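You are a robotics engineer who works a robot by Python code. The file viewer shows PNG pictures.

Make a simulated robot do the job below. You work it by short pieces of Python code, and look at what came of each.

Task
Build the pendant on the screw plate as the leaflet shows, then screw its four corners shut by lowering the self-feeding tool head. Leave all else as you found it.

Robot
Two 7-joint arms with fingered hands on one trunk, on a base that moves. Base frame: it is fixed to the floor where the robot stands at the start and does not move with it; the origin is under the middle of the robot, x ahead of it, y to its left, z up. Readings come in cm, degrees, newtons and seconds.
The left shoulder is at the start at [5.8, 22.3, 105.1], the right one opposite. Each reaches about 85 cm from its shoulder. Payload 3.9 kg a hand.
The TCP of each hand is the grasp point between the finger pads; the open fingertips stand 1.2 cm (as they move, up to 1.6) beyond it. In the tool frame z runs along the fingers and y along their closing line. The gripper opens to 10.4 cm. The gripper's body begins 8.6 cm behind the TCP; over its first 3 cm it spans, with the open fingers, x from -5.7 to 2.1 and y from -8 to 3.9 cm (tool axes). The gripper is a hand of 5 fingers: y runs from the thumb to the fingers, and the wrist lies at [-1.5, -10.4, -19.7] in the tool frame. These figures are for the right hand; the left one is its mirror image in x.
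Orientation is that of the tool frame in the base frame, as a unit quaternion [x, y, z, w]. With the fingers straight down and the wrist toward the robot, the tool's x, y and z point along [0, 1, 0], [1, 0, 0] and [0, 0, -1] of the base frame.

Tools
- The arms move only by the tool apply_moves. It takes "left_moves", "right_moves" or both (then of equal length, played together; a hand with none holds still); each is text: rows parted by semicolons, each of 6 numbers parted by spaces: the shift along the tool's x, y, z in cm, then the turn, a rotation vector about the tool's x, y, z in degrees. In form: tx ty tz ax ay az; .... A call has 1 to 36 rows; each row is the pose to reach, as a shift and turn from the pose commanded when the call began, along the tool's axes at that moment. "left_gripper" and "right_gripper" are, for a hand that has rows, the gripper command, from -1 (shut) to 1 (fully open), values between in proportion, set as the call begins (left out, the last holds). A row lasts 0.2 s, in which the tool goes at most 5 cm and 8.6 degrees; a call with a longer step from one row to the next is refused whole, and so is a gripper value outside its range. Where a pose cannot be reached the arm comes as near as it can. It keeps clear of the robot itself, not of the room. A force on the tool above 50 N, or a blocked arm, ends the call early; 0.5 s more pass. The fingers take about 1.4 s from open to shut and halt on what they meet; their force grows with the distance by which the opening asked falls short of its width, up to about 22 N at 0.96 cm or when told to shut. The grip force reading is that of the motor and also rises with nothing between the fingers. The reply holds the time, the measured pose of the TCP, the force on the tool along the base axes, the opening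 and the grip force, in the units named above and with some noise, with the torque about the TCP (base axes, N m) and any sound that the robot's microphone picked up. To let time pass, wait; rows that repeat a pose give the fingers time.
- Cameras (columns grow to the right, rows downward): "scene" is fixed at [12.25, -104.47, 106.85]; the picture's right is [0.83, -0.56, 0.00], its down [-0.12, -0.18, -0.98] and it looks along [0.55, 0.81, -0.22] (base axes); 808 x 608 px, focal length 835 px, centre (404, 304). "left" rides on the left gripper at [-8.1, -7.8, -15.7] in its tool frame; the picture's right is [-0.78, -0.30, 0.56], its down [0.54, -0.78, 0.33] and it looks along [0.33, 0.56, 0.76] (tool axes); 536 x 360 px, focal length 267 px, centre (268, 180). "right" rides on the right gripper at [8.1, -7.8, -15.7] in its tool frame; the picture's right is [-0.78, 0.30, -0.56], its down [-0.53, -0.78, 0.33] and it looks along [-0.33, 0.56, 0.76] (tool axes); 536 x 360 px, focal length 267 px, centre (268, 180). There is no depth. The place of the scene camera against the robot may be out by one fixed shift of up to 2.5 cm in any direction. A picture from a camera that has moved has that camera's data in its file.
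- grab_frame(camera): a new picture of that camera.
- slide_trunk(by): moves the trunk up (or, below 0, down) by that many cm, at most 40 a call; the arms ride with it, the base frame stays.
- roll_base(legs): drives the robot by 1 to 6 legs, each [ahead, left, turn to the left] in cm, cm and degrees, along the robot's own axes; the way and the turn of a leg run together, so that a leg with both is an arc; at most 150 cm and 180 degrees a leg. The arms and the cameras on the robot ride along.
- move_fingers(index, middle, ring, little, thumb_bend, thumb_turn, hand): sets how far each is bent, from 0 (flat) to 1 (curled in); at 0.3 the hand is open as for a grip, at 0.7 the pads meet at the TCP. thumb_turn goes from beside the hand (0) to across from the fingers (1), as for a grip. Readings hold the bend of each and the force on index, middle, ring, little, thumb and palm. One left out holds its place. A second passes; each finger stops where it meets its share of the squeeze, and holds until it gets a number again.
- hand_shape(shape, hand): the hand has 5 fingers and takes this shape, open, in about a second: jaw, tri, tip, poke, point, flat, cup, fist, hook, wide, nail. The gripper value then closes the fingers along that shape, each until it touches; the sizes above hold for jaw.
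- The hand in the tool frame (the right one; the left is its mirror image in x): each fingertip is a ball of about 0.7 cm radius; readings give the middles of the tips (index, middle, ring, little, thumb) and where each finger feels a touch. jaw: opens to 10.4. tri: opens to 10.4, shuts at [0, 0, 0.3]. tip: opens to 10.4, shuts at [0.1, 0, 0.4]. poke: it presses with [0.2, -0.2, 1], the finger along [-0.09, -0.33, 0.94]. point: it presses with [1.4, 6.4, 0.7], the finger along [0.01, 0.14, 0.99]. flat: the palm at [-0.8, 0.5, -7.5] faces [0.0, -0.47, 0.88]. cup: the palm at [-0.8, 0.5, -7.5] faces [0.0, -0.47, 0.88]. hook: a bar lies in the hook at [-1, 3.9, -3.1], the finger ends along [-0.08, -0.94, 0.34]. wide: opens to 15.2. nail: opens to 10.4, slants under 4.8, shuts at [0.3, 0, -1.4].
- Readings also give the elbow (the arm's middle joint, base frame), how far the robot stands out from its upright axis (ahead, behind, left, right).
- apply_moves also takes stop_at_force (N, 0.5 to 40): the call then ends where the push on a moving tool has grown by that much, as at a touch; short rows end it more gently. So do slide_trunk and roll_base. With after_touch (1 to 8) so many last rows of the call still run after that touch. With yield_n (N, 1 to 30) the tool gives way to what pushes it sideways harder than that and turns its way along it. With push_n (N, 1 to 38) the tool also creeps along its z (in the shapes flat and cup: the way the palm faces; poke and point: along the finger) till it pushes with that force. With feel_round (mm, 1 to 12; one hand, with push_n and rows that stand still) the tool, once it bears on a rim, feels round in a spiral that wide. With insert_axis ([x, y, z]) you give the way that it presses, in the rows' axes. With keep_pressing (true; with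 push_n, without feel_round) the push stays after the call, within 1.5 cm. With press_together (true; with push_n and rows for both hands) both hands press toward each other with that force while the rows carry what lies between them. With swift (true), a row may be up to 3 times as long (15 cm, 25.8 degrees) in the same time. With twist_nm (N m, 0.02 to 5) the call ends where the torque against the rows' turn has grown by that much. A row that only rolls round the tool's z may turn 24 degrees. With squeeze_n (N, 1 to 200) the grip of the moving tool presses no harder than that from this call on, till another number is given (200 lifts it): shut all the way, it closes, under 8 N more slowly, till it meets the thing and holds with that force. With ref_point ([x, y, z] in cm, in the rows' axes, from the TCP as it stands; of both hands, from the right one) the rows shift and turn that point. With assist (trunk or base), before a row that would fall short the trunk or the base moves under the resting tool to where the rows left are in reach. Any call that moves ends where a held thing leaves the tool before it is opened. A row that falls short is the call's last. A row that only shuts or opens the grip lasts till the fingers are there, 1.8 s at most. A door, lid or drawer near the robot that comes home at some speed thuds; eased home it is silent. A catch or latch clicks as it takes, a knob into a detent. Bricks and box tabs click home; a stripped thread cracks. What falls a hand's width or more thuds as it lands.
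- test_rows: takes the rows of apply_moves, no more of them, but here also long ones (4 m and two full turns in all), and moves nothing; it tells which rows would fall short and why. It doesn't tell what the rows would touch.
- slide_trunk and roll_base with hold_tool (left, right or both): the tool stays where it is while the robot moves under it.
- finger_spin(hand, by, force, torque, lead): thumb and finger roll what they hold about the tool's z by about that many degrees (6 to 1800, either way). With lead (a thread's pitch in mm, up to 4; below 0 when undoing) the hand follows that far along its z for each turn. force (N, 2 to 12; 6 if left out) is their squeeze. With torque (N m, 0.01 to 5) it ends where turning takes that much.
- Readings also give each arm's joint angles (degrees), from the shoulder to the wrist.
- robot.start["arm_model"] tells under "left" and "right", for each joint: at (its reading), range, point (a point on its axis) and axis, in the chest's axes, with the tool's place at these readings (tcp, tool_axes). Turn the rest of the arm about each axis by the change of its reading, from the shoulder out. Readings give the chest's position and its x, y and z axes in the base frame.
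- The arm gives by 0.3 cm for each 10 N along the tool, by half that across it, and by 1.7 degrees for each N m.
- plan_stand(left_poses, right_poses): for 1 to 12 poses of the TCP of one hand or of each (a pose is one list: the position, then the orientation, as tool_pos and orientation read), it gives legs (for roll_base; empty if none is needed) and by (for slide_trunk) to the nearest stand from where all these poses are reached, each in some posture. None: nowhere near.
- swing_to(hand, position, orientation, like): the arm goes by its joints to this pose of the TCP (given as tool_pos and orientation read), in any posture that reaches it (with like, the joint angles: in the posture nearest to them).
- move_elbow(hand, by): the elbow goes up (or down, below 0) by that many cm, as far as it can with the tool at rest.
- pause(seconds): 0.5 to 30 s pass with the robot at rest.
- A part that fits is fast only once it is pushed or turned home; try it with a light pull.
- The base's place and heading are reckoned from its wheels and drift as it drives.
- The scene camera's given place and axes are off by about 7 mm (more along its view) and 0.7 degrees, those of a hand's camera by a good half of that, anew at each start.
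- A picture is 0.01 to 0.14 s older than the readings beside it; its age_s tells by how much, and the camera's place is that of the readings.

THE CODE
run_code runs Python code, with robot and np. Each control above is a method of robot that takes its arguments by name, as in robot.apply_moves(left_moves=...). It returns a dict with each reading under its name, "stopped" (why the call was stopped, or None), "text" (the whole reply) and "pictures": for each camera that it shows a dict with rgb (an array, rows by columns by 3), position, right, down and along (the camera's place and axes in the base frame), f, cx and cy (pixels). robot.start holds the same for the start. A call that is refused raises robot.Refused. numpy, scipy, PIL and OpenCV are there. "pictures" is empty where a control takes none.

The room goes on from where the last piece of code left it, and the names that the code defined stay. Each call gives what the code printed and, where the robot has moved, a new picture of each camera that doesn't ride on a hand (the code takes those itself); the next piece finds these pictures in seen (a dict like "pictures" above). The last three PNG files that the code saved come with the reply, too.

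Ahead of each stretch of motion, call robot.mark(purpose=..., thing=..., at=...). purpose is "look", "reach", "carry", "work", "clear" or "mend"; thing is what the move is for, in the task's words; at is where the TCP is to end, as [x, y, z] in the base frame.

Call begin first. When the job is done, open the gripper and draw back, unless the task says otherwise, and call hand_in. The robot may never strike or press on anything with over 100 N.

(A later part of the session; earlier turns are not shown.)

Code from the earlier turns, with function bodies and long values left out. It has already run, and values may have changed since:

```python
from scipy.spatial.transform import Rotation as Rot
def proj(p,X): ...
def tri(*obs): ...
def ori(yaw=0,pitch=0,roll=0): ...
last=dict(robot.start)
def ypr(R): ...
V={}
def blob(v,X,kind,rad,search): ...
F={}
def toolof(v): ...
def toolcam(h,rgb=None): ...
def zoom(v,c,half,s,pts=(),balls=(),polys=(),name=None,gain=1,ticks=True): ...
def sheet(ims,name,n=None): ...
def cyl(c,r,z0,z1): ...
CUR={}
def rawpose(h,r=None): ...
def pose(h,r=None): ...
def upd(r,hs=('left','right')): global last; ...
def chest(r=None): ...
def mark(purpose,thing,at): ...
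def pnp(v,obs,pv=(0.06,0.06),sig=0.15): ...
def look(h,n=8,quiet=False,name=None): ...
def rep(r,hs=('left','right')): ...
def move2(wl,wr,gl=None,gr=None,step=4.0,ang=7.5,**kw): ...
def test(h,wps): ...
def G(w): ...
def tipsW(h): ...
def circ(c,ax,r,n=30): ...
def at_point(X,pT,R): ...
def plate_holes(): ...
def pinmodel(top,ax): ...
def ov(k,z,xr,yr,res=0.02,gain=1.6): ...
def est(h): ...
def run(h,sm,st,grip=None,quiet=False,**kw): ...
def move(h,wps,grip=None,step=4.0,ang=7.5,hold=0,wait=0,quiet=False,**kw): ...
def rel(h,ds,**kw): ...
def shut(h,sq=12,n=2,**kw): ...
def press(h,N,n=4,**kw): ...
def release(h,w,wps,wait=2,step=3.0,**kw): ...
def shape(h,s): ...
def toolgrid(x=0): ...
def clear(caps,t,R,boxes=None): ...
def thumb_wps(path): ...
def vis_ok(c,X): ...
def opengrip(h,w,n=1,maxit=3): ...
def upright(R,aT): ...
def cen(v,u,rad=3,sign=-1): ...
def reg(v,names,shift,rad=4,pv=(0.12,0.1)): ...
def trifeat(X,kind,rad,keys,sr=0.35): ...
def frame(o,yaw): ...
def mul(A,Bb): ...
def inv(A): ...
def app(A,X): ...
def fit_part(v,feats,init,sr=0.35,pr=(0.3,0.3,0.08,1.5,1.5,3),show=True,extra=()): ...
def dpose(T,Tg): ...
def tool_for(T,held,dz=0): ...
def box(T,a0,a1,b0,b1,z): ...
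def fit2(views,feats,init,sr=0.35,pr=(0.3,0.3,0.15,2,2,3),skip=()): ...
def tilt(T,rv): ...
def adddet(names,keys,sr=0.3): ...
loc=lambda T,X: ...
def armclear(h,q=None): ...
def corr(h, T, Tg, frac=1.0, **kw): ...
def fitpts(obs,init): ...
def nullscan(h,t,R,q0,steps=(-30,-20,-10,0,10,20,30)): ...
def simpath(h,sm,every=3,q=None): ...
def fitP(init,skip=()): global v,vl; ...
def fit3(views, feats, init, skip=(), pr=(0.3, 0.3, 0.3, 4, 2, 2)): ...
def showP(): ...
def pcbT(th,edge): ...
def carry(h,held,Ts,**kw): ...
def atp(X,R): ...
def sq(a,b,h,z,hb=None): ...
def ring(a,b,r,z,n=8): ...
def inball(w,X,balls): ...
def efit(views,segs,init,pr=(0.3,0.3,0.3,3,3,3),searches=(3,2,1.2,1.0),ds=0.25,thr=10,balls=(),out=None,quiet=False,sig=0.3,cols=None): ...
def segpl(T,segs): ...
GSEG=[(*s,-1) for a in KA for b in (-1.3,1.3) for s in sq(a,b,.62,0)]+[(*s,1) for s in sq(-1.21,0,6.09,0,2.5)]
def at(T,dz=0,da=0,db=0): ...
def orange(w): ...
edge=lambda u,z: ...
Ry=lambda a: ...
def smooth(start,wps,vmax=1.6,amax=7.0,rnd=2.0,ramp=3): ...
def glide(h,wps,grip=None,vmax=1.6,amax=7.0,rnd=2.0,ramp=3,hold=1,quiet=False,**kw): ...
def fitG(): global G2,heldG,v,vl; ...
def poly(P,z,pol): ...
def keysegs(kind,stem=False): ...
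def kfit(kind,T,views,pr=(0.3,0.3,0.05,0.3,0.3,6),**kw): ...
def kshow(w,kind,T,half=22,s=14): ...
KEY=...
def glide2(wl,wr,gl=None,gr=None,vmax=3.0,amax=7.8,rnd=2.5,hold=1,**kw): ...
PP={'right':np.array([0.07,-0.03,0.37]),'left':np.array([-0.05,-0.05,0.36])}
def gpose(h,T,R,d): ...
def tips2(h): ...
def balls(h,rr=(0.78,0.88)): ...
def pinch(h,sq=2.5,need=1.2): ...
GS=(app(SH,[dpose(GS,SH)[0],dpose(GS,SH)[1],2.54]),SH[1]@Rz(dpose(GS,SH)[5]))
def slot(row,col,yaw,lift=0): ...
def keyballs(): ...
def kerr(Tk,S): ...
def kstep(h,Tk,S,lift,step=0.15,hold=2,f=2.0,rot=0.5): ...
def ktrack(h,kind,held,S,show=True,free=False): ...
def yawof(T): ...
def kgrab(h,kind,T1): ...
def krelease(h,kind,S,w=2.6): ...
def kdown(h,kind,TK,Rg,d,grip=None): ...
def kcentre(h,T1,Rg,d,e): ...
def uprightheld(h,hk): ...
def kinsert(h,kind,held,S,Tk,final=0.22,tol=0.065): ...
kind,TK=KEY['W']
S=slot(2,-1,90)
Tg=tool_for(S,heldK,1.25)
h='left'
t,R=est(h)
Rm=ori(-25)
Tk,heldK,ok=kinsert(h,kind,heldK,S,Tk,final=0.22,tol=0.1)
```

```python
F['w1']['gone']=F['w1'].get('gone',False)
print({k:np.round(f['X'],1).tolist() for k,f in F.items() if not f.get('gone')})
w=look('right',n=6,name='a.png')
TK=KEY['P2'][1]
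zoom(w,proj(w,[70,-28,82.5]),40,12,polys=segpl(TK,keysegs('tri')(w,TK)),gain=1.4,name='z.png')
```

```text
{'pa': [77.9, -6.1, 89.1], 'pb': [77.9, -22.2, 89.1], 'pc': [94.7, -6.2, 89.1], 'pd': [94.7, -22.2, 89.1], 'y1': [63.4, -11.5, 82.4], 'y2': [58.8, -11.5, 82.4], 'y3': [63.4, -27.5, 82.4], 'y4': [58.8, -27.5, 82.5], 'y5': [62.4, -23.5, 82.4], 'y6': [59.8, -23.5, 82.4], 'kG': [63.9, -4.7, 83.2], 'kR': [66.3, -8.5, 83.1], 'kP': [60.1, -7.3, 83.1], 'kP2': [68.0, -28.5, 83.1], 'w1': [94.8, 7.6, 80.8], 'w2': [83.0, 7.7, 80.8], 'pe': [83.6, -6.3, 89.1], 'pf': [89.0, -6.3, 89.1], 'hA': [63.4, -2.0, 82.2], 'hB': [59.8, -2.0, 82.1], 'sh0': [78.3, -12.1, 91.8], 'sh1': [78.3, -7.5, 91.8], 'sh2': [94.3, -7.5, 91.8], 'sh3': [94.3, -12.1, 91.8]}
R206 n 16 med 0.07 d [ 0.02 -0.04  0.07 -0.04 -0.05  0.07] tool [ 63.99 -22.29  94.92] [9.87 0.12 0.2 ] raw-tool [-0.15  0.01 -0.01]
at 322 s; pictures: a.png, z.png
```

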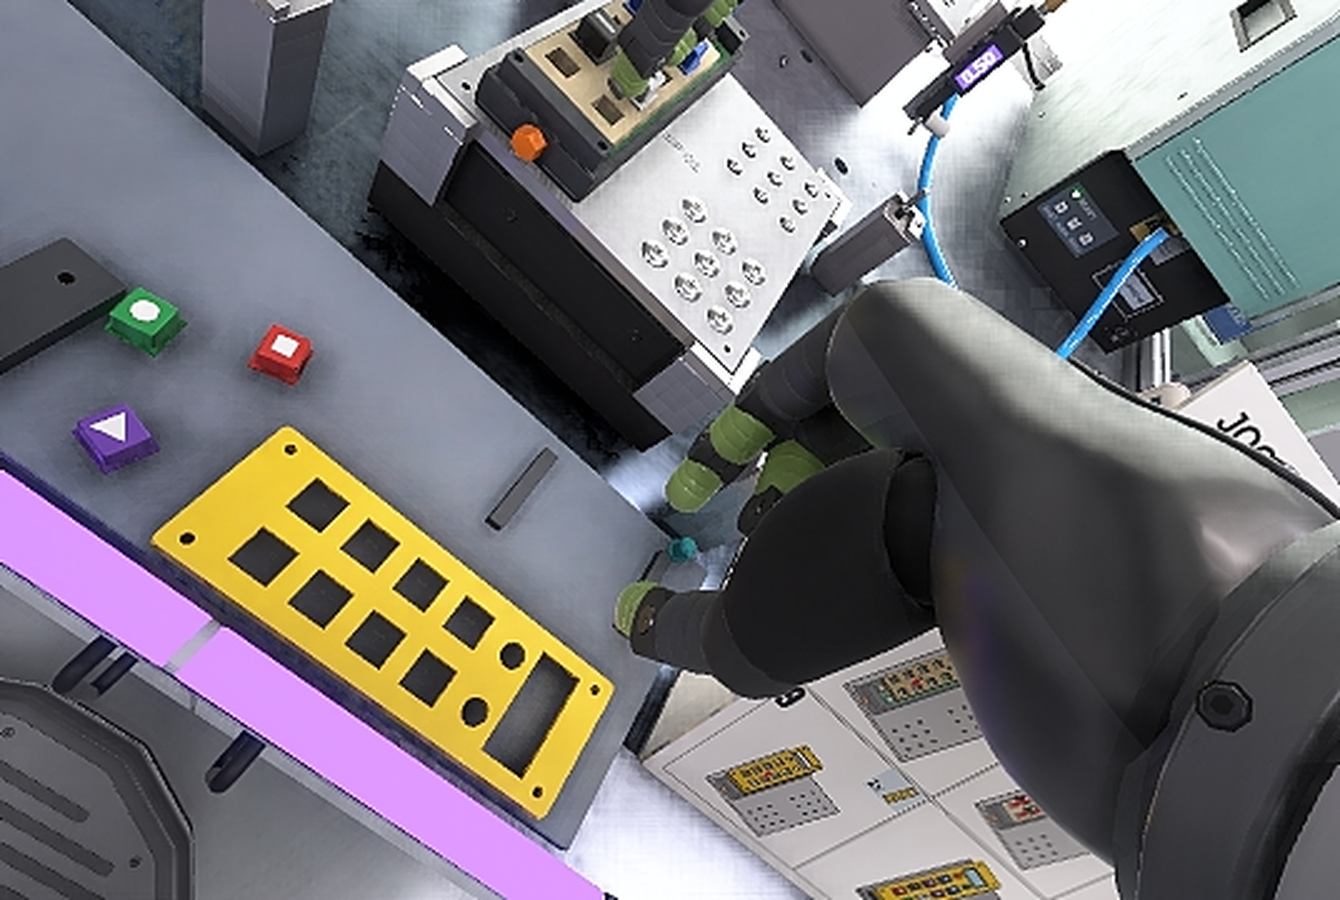

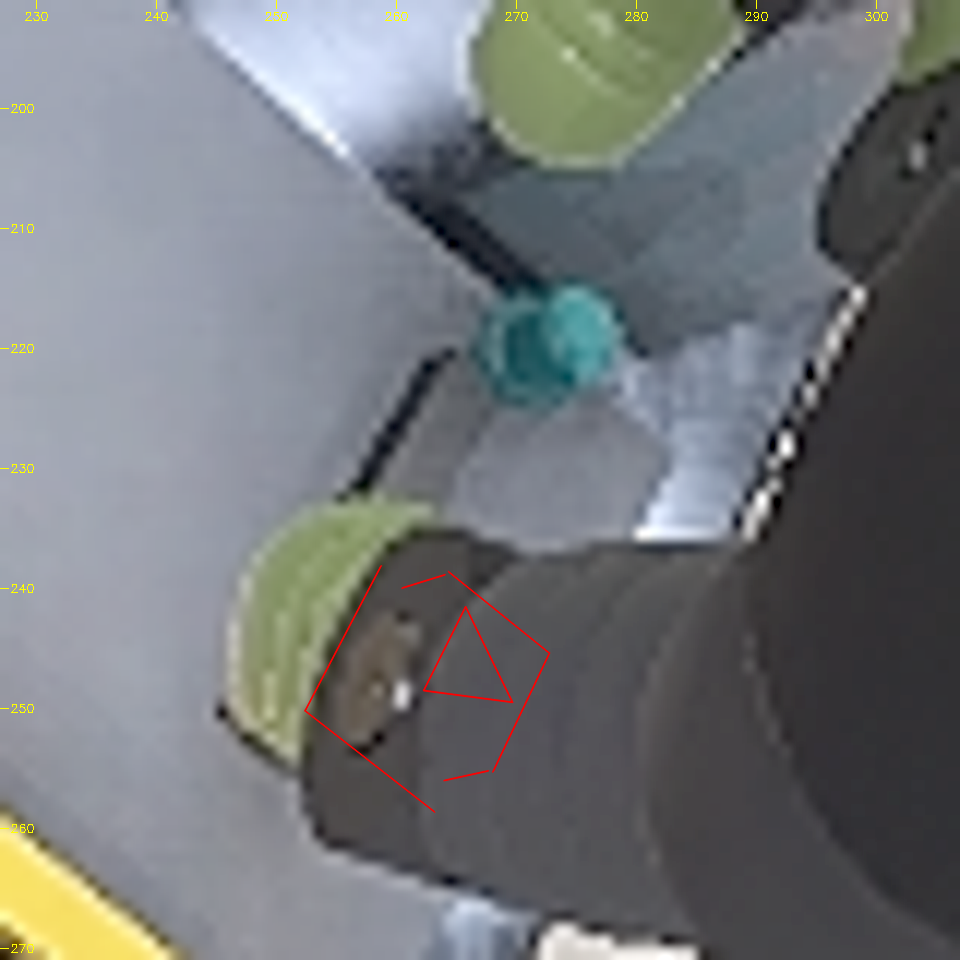

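```python
X=np.array([71.9,-27.8,82.2]);L=[]
for k,v in V.items():
    if k[0] in 'RL' and 'position' in v:
        d=X-v['position']
        if d@v['along']>3:
            uv=proj(v,X)
            if 12<uv[0]<524 and 12<uv[1]<348:
                c=v['rgb'][int(uv[1])-6:int(uv[1])+7,int(uv[0])-6:int(uv[0])+7].astype(int)
                n=((c[...,1]-c[...,0]>30)&(c[...,2]-c[...,0]>30)&(abs(c[...,1]-c[...,2])<25)).sum()
                if n>5: L.append((k,round(float(np.linalg.norm(d)),1),int(n),np.round(d/np.linalg.norm(d),2).tolist()))
for l in L: print(l)
```

```text
('R1', 48.5, 52, [0.82, -0.06, -0.57])
('R5', 48.2, 43, [0.36, -0.17, -0.92])
('R6', 46.5, 52, [0.25, -0.18, -0.95])
('R23', 46.5, 49, [0.25, -0.18, -0.95])
('R37', 46.5, 51, [0.25, -0.18, -0.95])
('R41', 46.5, 49, [0.25, -0.18, -0.95])
('R45', 46.5, 48, [0.25, -0.18, -0.95])
('R68', 46.5, 52, [0.25, -0.18, -0.95])
('L70', 38.0, 92, [-0.19, -0.68, -0.7])
('R71', 46.5, 53, [0.25, -0.18, -0.95])
('L73', 38.2, 89, [-0.21, -0.68, -0.7])
('R74', 46.5, 49, [0.25, -0.18, -0.95])
('L75', 37.9, 82, [-0.19, -0.68, -0.71])
('R76', 46.4, 46, [0.25, -0.18, -0.95])
('L77', 37.2, 90, [-0.2, -0.7, -0.68])
('R78', 46.5, 44, [0.25, -0.18, -0.95])
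('L79', 36.8, 106, [-0.21, -0.7, -0.68])
('R80', 46.5, 49, [0.25, -0.18, -0.95])
('R82', 46.5, 47, [0.25, -0.18, -0.95])
('R120', 38.2, 38, [-0.58, -0.33, -0.74])
('R121', 38.2, 39, [-0.58, -0.33, -0.74])
('R144', 37.3, 88, [0.27, -0.42, -0.87])
('R148', 37.3, 90, [0.26, -0.42, -0.87])
('R151', 37.3, 88, [0.27, -0.42, -0.87])
('L163', 38.2, 89, [-0.16, -0.67, -0.72])
('R164', 37.3, 89, [0.27, -0.42, -0.87])
('L165', 38.1, 87, [-0.17, -0.68, -0.72])
('R166', 37.2, 89, [0.27, -0.42, -0.87])
('L167', 37.5, 83, [-0.17, -0.68, -0.71])
('R168', 37.2, 84, [0.27, -0.42, -0.87])
('L169', 37.5, 85, [-0.17, -0.68, -0.71])
('R170', 37.2, 89, [0.27, -0.42, -0.87])
('L172', 62.6, 37, [0.3, -0.84, -0.45])
('L180', 60.7, 33, [0.35, -0.88, -0.34])
('R181', 35.5, 79, [0.51, -0.33, -0.8])
('R206', 35.3, 79, [0.51, -0.33, -0.8])
at 322 s; pictures: none, as the robot has not moved
```

```python
ims=[zoom(V[k],proj(V[k],X),14,16,gain=1.3,pts=[[71.9,-27.8,81.17],[71.9,-27.8,82.17],[71.9,-27.8,83.17]]) for k in ['R1','L79','R144','L169','L180','R206']]
sheet(ims,'z.png',3)
```

```text
at 322 s; pictures: z.png
```

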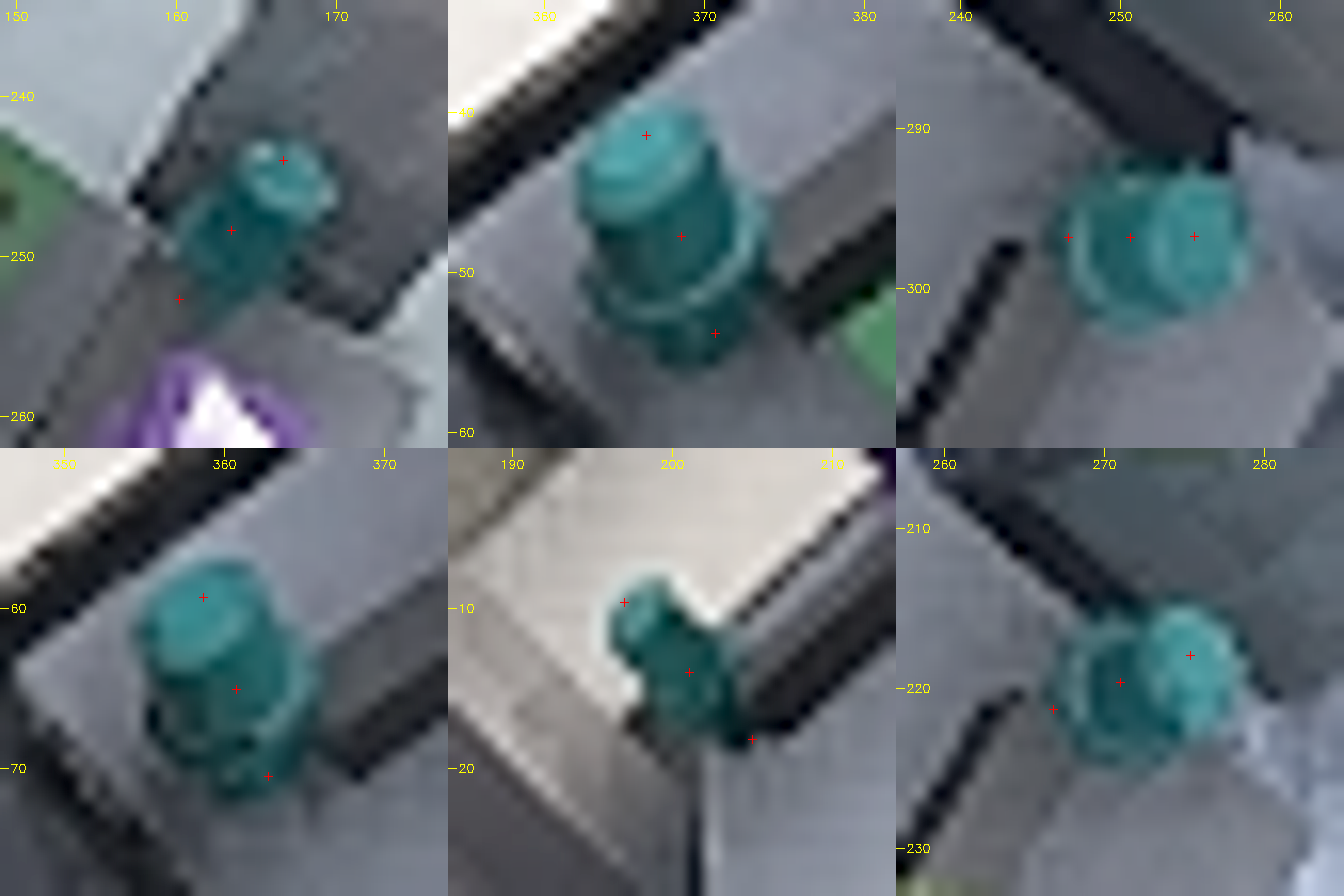

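```python
LEDT,e=tri((V['R206'],275.3,218.6),(V['R144'],254.8,297),(V['L169'],358.3,60.6),(V['L79'],366,43.2),(V['R1'],166.8,245.2));print(LEDT,e)
h='right';TK=KEY['P2'][1];Rg=ori(1.6,0,-30);g=gpose(h,TK,Rg,0.2);print(g[0],last['right_fingertips'])
tp=np.array(last['right_fingertips'])@Rg.T+g[0];print(tp)
# finger capsule clearance to LED
def capclear(tip,dirv,r=0.72,L=2.2):
    s=np.linspace(0,L,30)[:,None];P=tip+s*dirv
    zz=np.linspace(81.17,LEDT[2],10);Q=np.array([[LEDT[0]+0.52*np.cos(a),LEDT[1]+0.52*np.sin(a),z] for a in np.linspace(0,6.28,24) for z in zz])
    return np.linalg.norm(P[:,None]-Q[None],axis=-1).min()-r
print('clear',capclear(tp[0],Rg@np.array([0,0.72,-0.69])))
st=est(h);sm=smooth(st,[(g[0]+[-0.6,1.5,5],Rg),(g[0]+[0,0,2.2],Rg),(g[0],Rg)],2.6,7,2,3)
q=simpath(h,sm)
S=slot(3,-1,0);hk=mul(inv(g),TK);Tg=tool_for(S,hk,1.25);print(Tg[0],ypr(Tg[1]))
sm=smooth(g,[(g[0]+[0,0.3,4],Rg),([69.5,-22,93.5],ori(20,0,-30)),([78,-15,97],ori(70,0,-30)),(Tg[0]+[-1.0,-1.0,2.4],Tg[1]),Tg],2.6,7,2,3);print(len(sm))
q=simpath(h,sm,q=q)
```

```text
[ 71.97 -27.92  82.93] [0.0, 0.2, 0.1, 0.3, 0.1]
[ 68.   -28.39  83.25] [[-0.09, 2.04, 0.41], [-0.77, -0.42, -4.82], [-2.47, -0.74, -5.56], [-3.6, -0.8, -6.21], [0.01, -2.09, 0.33]]
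[[ 70.05 -28.61  82.94]
 [ 67.53 -26.66  87.81]
 [ 67.24 -27.77  89.3 ]
 [ 67.2  -28.42  90.43]
 [ 65.91 -28.6   82.96]]
clear 0.2144449995715596
0 [ 64.2 -22.5  94.5] [ 101.   51. -107.  138.   49.  -76.   85.] 0.02 elb [ 50. -55. 120.] [29.6, 24.3, 19.6]
3 [ 66.1 -25.1  90.8] [  99.   40. -113.  132.   44.  -90.   87.] 0.0 elb [ 55. -50. 119.] [25.7, 21.6, 17.5]
6 [ 67.9 -28.2  85.7] [  94.   34. -121.  123.   37.  -94.   88.] 0.0 elb [ 57. -47. 117.] [22.7, 17.6, 13.6]
8 [ 68.  -28.4  83.3] [  91.   33. -122.  121.   34.  -93.   89.] 0.01 elb [ 57. -47. 116.] [21.9, 16.4, 12.5]
[ 85.33 -10.99  94.18] [ 89.75  -0.05 -29.98]
18
0 [ 68.  -28.3  84.1] [  92.   33. -122.  122.   35.  -93.   89.] 0.01 elb [ 57. -47. 116.] [22.2, 16.8, 12.9]
3 [ 68.6 -25.5  90. ] [ 100.   33. -118.  126.   41.  -93.   81.] 0.0 elb [ 57. -47. 120.] [24.1, 20.0, 16.6]
6 [ 70.8 -21.   94. ] [ 105.   33. -115.  126.   42.  -81.   67.] 0.0 elb [ 56. -46. 123.] [26.2, 21.8, 18.9]
9 [ 74.3 -18.   95.5] [ 108.   36. -116.  121.   42.  -60.   46.] 0.0 elb [ 55. -48. 124.] [27.8, 20.0, 17.1]
12 [ 77.9 -15.2  96.9] [ 112.   35. -119.  112.   55.  -36.   20.] 0.01 elb [ 55. -48. 125.] [29.2, 16.7, 14.9]
15 [ 84.2 -12.   96.3] [ 107.   29. -118.   88.  108.  -24.  -49.] 0.0 elb [ 57. -44. 124.] [26.3, 11.9, 12.3]
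17 [ 85.3 -11.   94.2] [ 104.   26. -118.   84.  109.  -23.  -50.] 0.01 elb [ 58. -43. 122.] [24.6, 10.6, 11.9]
at 322 s; pictures: none, as the robot has not moved
```

```python
mark('reach','purple key',g[0])
tl,Rl=est('left')
r=glide2([(tl+[0,0,4],Rl),([78,-4,98],ori(-8)),([68,7,96],ori(-15))],[(g[0]+[-0.9,2.0,6],ori(3,0,-25)),(g[0]+[-0.1,0,2.2],Rg)],gr=G(1.95),vmax=2.8,hold=2)
w=look('right',n=6,name='a.png');print(last['right_fingertips'])
T1=kfit('tri',TK,[w],pr=(0.3,0.3,0.01,0.1,0.1,4),balls=balls('right'))
zoom(w,proj(w,[69.5,-28.3,82.7]),45,11,polys=segpl(T1,keysegs('tri')(w,T1)),pts=[LEDT],gain=1.4,name='z.png')
```

```text
left t=325.8 [68.08  7.2  95.83] ypr [-15.3    0.12   0.19] F [-0.51  0.63  0.5 ] T [-0.01  0.01 -0.01] w 2.69 g 0.1 ff [0.0, 0.1, 0.1, 0.0, 0.1, 0.0] q [86.3, 54.9, -86.5, 130.2, 53.4, -73.4, 64.3] elb [ 48.3   39.84 115.15]
right t=325.8 [ 67.74 -28.4   85.61] ypr [  1.71   0.25 -30.14] F [-1.2  -0.09  0.3 ] T [ 0.03 -0.01 -0.02] w 2.12 g 0.1 ff [0.0, 0.0, 0.0, 0.0, 0.0, 0.1] q [93.1, 34.5, -119.8, 123.6, 36.4, -95.1, 87.5] elb [ 56.28 -47.63 116.55]
  >> left_mean force [0.1, 0.02, 0.11]
  >> right_mean force [0.05, -0.01, -0.26]
R207 n 6 med 0.15 d [ 0.03 -0.04 -0.01 -0.05 -0.01  0.01] tool [ 67.92 -28.45  85.59] [  1.69   0.19 -30.17] raw-tool [-0.17  0.05  0.02]
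[[0.03, 1.66, 0.4], [-0.87, -0.41, -4.78], [-2.55, -0.77, -5.54], [-3.6, -0.8, -6.21], [-0.01, -1.87, 0.22]]
efit d [ 0.    0.   -0.   -0.01 -0.    1.17] [(70, 0.15)]
at 326 s; pictures: scene, a.png, z.png
```

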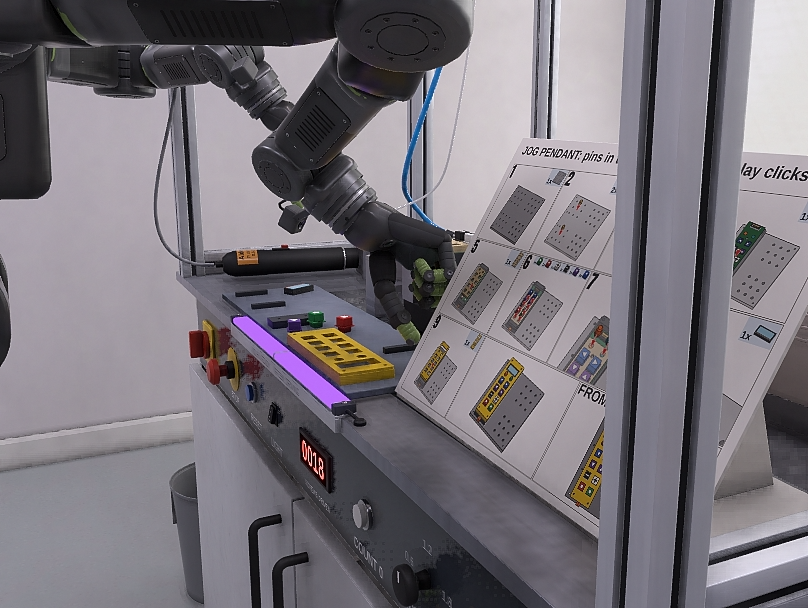

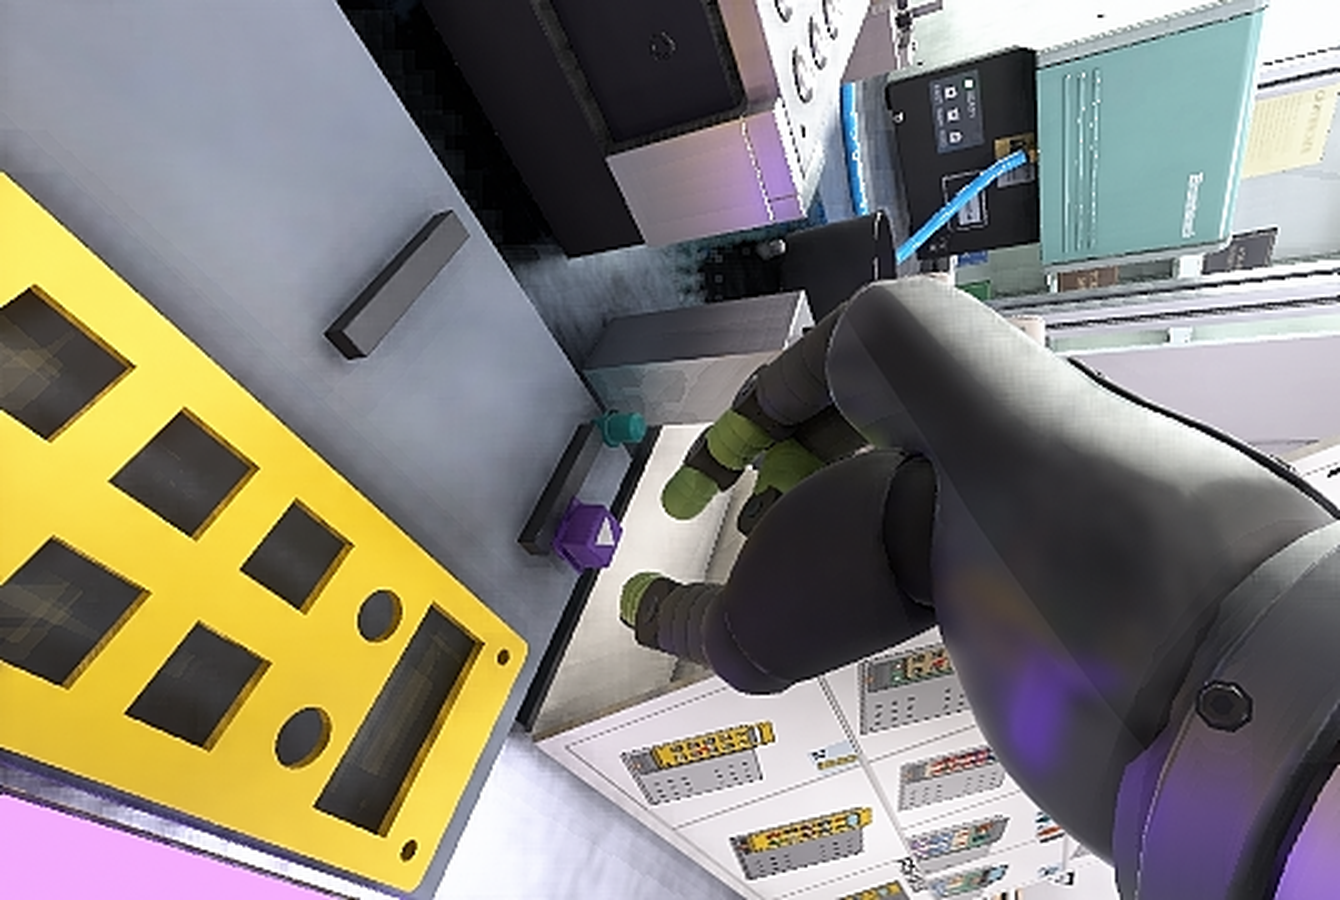

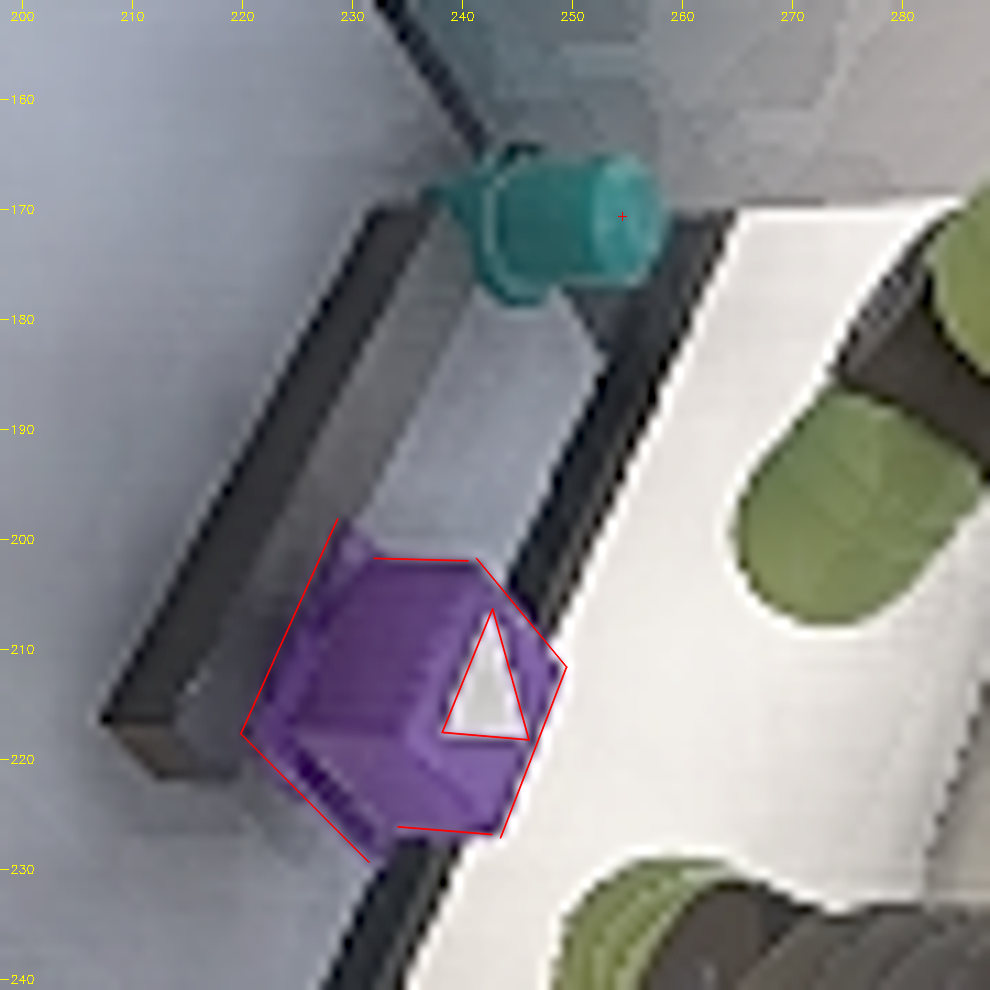

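```python
h='right';kind='tri';Rg=ori(2.5,0,-30)
T1,e=kdown(h,kind,T1,Rg,0.28)
print('world offset',app(CUR[h],PP[h])-T1[0],tips2(h))
```

```text
right t=327.6 [ 67.71 -28.22  83.02] ypr [  2.24   0.02 -30.06] F [-0.13  0.18 -0.2 ] T [0.01 0.   0.03] w 2.12 g 0.1 ff [0.0, 0.0, 0.0, 0.0, 0.0, 0.0] q [90.3, 33.2, -122.0, 121.1, 33.3, -93.3, 89.0] elb [ 56.45 -46.96 115.02]
  >> right_mean force [-0.14, 0.18, 0.02]
key moved [ 0.01  0.02 -0.   -0.   -0.   -2.71] pinch offset (tool) [ 0.21 -0.07  0.3 ] [0.03, 1.66, 0.4] [-0.01, -1.87, 0.22]
world offset [-0.07  0.02 -0.37] [[ 69.61 -28.45  82.73]
 [ 66.08 -28.54  82.89]]
at 328 s; pictures: scene, z.png
```

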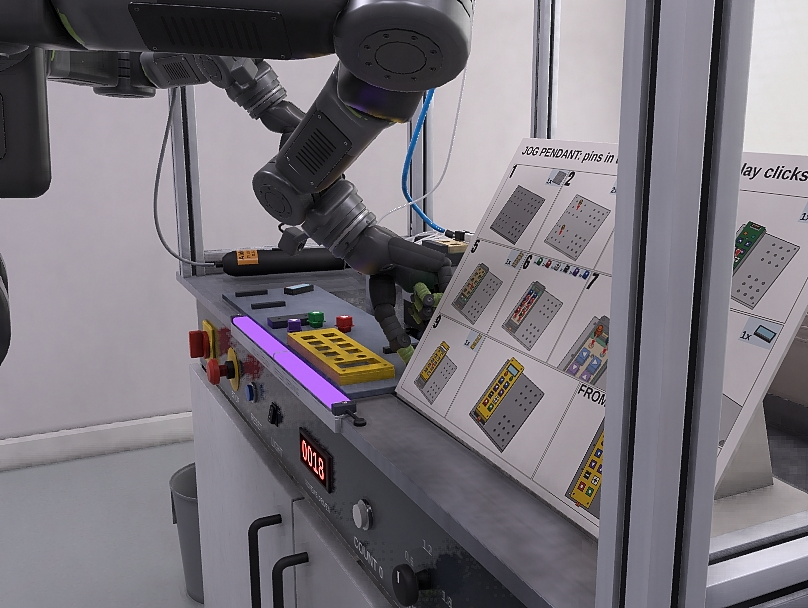

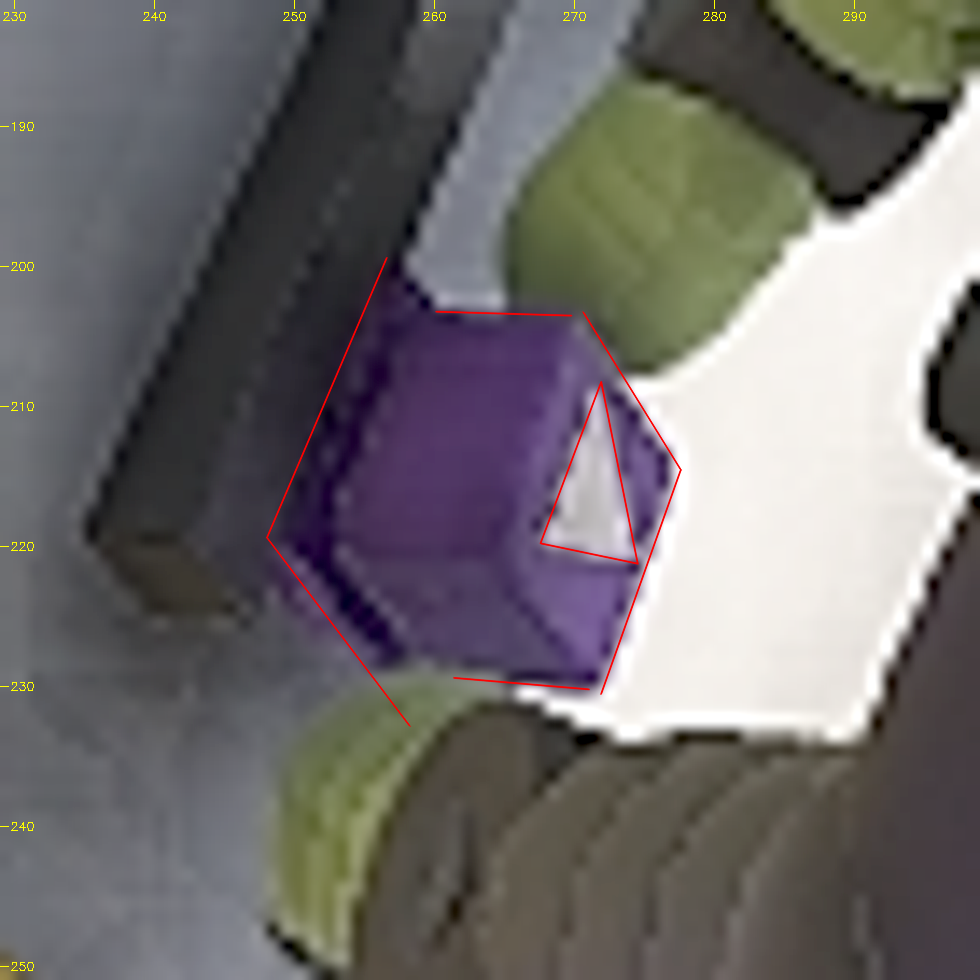

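```python
F['kP2']['gone']=True
heldK=uprightheld(h,kgrab(h,kind,T1))
S=slot(3,-1,0);Tg=tool_for(S,heldK,1.25);print(Tg[0],ypr(Tg[1]))
```

```text
right t=328.7 [ 67.7  -28.24  83.  ] ypr [  2.24   0.02 -30.06] F [ 0.31 -0.05 -0.1 ] T [ 0.02 -0.01  0.  ] w 1.31 g 2.5 ff [1.9, 0.0, 0.0, 0.0, 1.9, 0.1] q [90.3, 33.2, -122.0, 121.2, 33.3, -93.3, 89.0] elb [ 56.45 -46.96 115.02]
  >> right_mean force [0.0, -0.13, 0.19]
  >> right_touch [[-0.06, 0.82, 0.4], None, None, None, [0.1, -0.7, 0.29]]
[[0.13, 1.32, 0.41], [-0.83, -0.42, -5.13], [-2.48, -0.72, -5.92], [-3.58, -0.85, -6.46], [-0.01, -1.37, 0.34]]
grab moved [-0.12 -0.09 -0.    0.08  0.97  1.81]
held [-0.26 -0.04  0.13]
[ 85.23 -10.98  94.04] [ 90.06   0.21 -30.16]
at 329 s; pictures: scene, z.png
```

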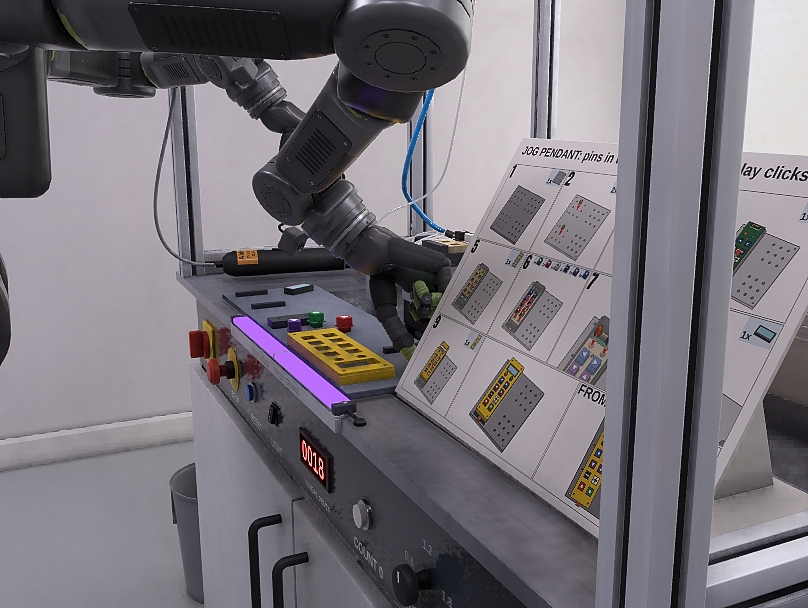

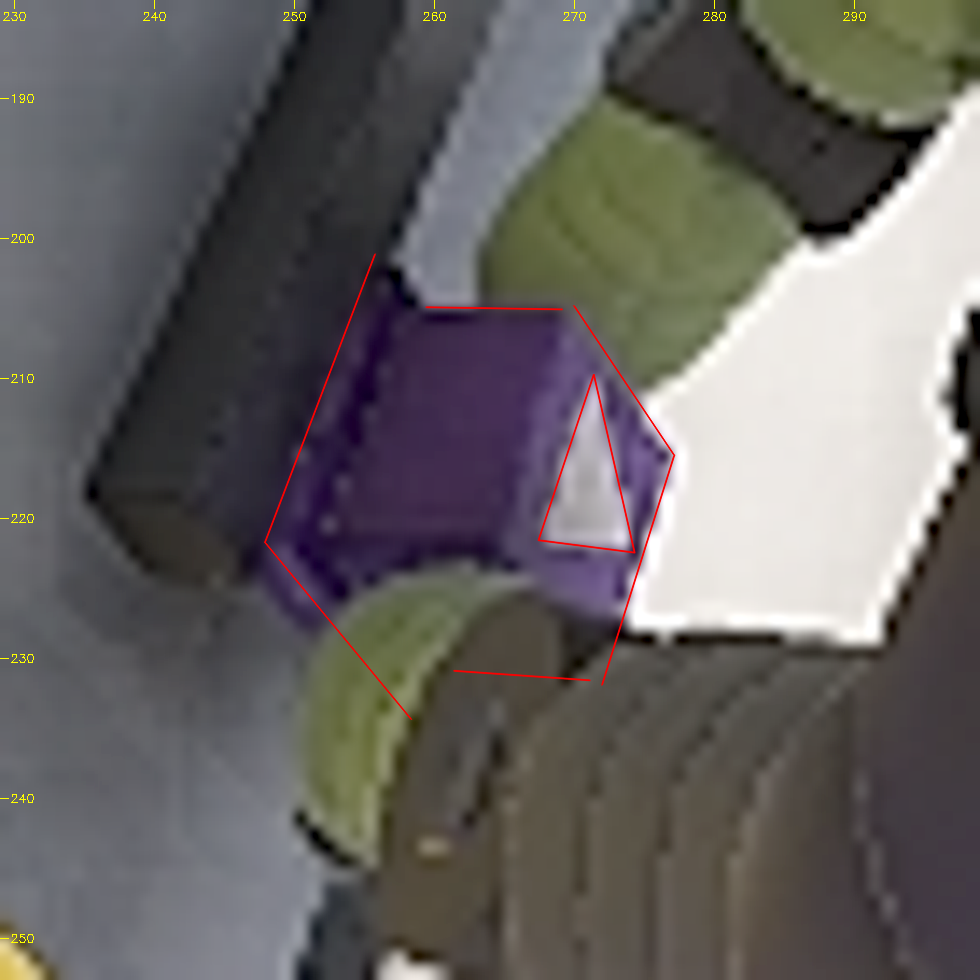

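```python
mark('carry','purple key',Tg[0])
t,R=est(h)
r=glide(h,[(t+[-0.1,0.3,4],R),([69.5,-22,93.5],ori(20,0,-30)),([78,-15,97],ori(68,0,-30)),(Tg[0]+[-1.0,-1.0,2.7],Tg[1]),(Tg[0]+[0,0,1.4],Tg[1]),Tg],vmax=2.6,rnd=1.8,hold=2)
Tk,heldK=ktrack(h,kind,heldK,S)
```

```text
right t=333.0 [ 85.07 -10.86  93.88] ypr [ 90.22   0.62 -29.95] F [ 0.07  0.21 -0.2 ] T [ 0.02 -0.02 -0.02] w 1.33 g 2.6 ff [1.9, 0.1, 0.0, 0.1, 1.8, 0.1] q [100.6, 27.8, -112.3, 84.8, 103.8, -25.7, -49.1] elb [ 57.99 -43.91 120.4 ]
  >> right_mean force [0.42, 0.05, -0.38]
  >> right_touch [[-0.11, 0.82, 0.46], None, None, None, [0.01, -0.74, 0.27]]
R211 slip [-0.01 -0.01 -0.01 -0.35 -0.25  0.68] reg [ 0.04 -0.03  0.05] | stem [0.03 0.26 1.01] rot [0.6 0.4 0.2]
at 333 s; pictures: scene, z.png
```

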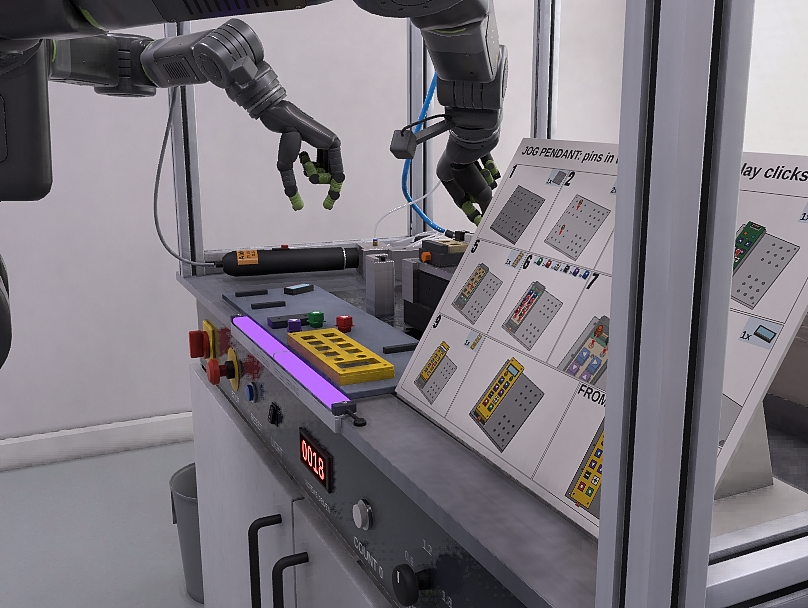

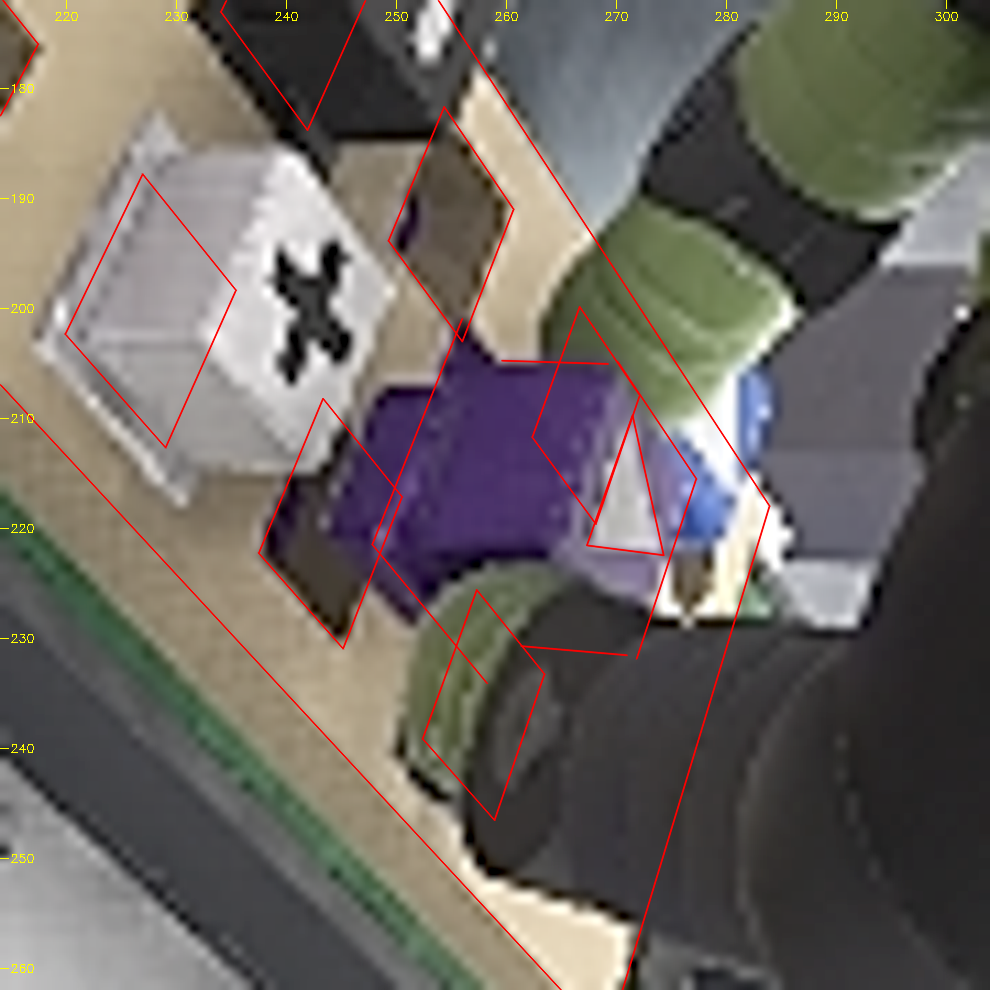

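```python
wl=look('left',n=8);wr=V['R211']
T0=mul(wr['tool'],heldK)
Gl=efit([wl],GSEG,GS,pr=(0.1,0.1,0.1,0.15,0.15,0.15),ds=0.3,searches=(2,1.2,1),balls=balls('right')+keyballs()+[(app(T0,[0,0,-0.7]),1.5)])
zoom(wl,proj(wl,app(Tk,[0,0,-1])),30,16,polys=segpl(mul(mul(Gl,inv(GS)),Tk),keysegs(kind)(wl,Tk))+segpl(Gl,GSEG),gain=1.3,name='z.png')
```

```text
L212 n 14 med 0.13 d [-0.02 -0.03  0.06  0.03 -0.08  0.05] tool [68.02  7.06 95.87] [-15.22   0.12   0.08] raw-tool [ 0.03  0.14 -0.03]
efit d [-0.    0.05  0.03 -0.01  0.03  0.1 ] [(101, 0.06)]
at 333 s; pictures: z.png
```

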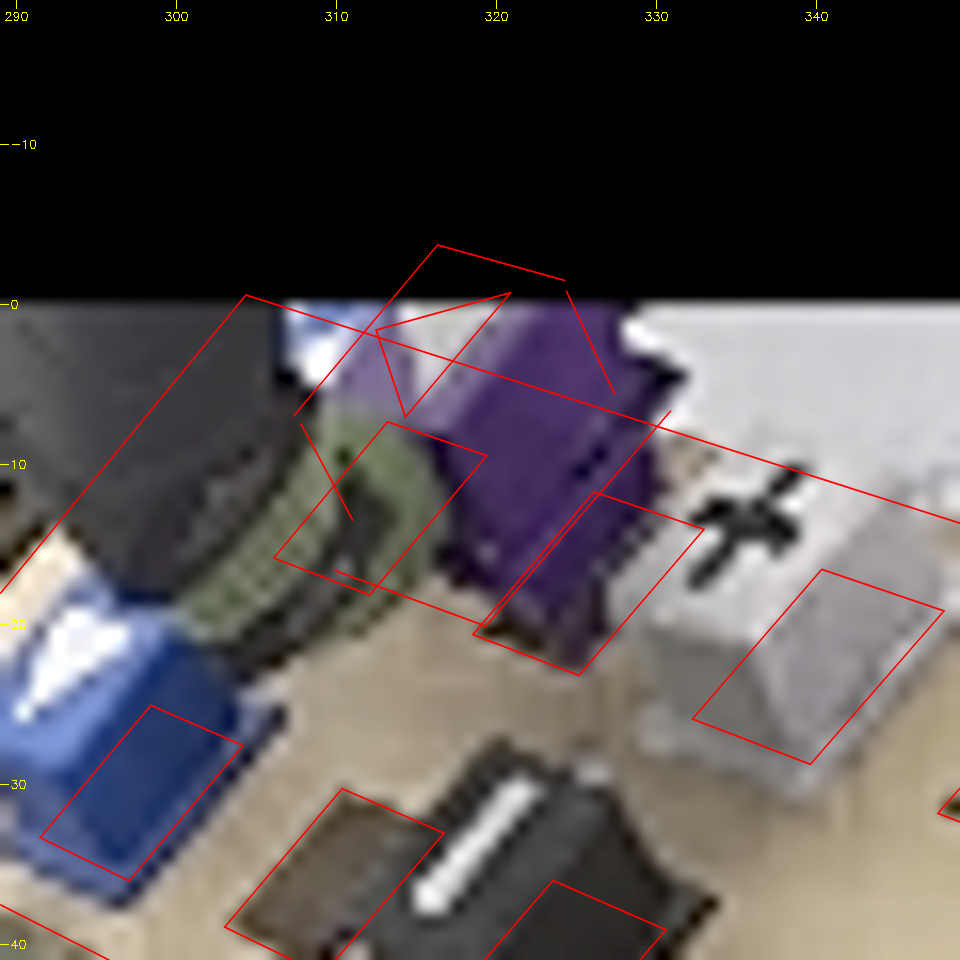

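```python
def regview(w,bl):
    Gv=efit([w],GSEG,GS,pr=(0.1,0.1,0.1,0.15,0.15,0.15),ds=0.3,searches=(2,1.2,1),balls=bl,quiet=True)
    D=mul(GS,inv(Gv));v=dict(w);v['position']=app(D,w['position'])
    for k in ('right','down','along'): v[k]=D[1]@w[k]
    v['tool']=mul(D,w['tool']);return v
bl=balls('right')+keyballs()+[(app(T0,[0,0,-0.7]),1.5),(app(T0,[0,0,-1.5]),1.0)]
a,b=regview(wr,bl),regview(wl,bl)
T2=efit([a,b],keysegs(kind),Tk,pr=(0.3,0.3,0.3,3,3,3),ds=0.14,searches=(3,2,1.5,1.0),thr=8,balls=balls('right'))
print(kerr(T2,S),Rot.from_matrix(T2[1]@S[1].T).as_rotvec(degrees=True))
sheet([zoom(v,proj(v,app(T2,[0,0,-1])),22,15,polys=segpl(T2,keysegs(kind,True)(v,T2)),gain=1.5) for v in (a,b)],'z.png')
print(mul(inv(a['tool']),T2)[0],heldK[0])
```

```text
efit d [-0.16 -0.1   0.1  -1.87 -0.52  0.45] [(54, 0.23), (30, 0.11)]
[-0.12  0.09  1.11] [-1.31 -0.11  0.6 ]
[-0.16 -0.14 -0.04] [-0.26 -0.04  0.13]
at 333 s; pictures: z.png
```

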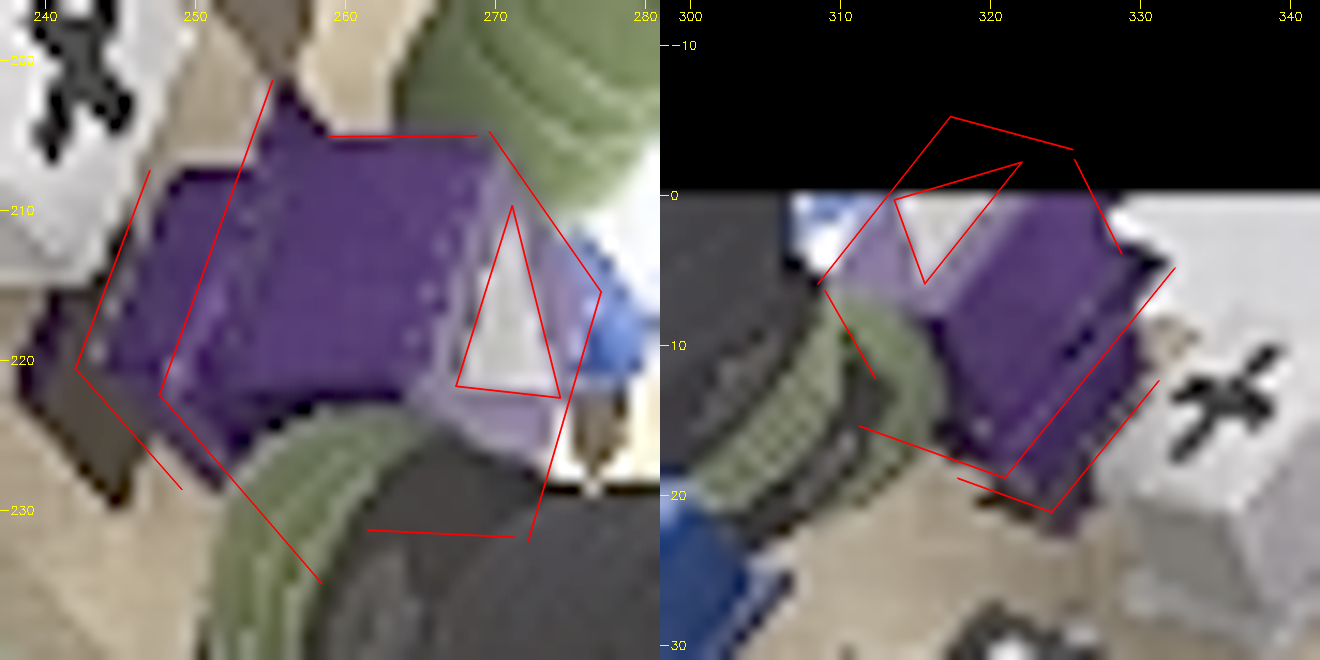

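```python
heldK=mul(inv(a['tool']),T2);CUR[h]=a['tool'];Tk=T2
kstep(h,Tk,S,0.9,step=0.2,f=3)
Tk,heldK=ktrack(h,kind,heldK,S)
if np.abs(kerr(Tk,S)[:2]).max()<0.11:
    Tk,heldK,ok=kinsert(h,kind,heldK,S,Tk,final=0.22,tol=0.11)
    if ok:
        mark('clear','purple key',CUR[h][0]);krelease(h,kind,S,w=2.4)
```

```text
right t=334.0 [ 85.39 -10.87  93.84] ypr [ 90.22   0.62 -29.95] F [ 0.13 -0.79  0.2 ] T [-0.01  0.02 -0.01] w 1.33 g 2.3 ff [1.8, 0.0, 0.1, 0.0, 1.9, 0.1] q [100.2, 27.8, -112.0, 84.4, 103.9, -25.9, -49.7] elb [ 58.02 -43.67 120.29]
  >> right_mean force [-0.15, 0.02, -0.27]
  >> right_touch [[0.02, 0.73, 0.36], None, None, None, [-0.07, -0.68, 0.27]]
R213 slip [-0.    0.01 -0.01  0.22 -0.    0.38] reg [-0.04 -0.05  0.07] | stem [ 0.01 -0.02  1.04] rot [-1.4 -0.2  0.5]
right t=335.6 [ 85.26 -11.06  92.96] ypr [ 90.25   0.73 -29.94] F [ 0.15 -0.28  0.2 ] T [0.01 0.03 0.03] w 1.33 g 2.8 ff [1.9, 0.0, 0.1, 0.1, 1.9, 0.0] q [99.3, 27.7, -112.2, 84.3, 103.2, -25.1, -49.6] elb [ 58.03 -43.78 119.84]
  >> right_touch [[-0.02, 0.78, 0.44], None, None, None, [-0.05, -0.67, 0.37]]
R214 slip [-0.02  0.    0.02 -1.97  0.1  -0.74] reg [-0.05 -0.05  0.07] | stem [-0.01 -0.04  0.17] rot [-1.3 -0.3  0.5]
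in
open 336.9 2.3 0.1 [0.0, 0.0, 0.1, 0.0, 0.0, 0.0] [0.11, 1.97, 0.44] [0.02, -2.03, 0.33]
efit d [ 0.01 -0.01  0.01 -1.29  0.15  0.63] [(63, 0.11)]
seat error [ 0.01 -0.01  0.01 -1.29  0.15  0.63]
at 337 s; pictures: scene, z.png
```

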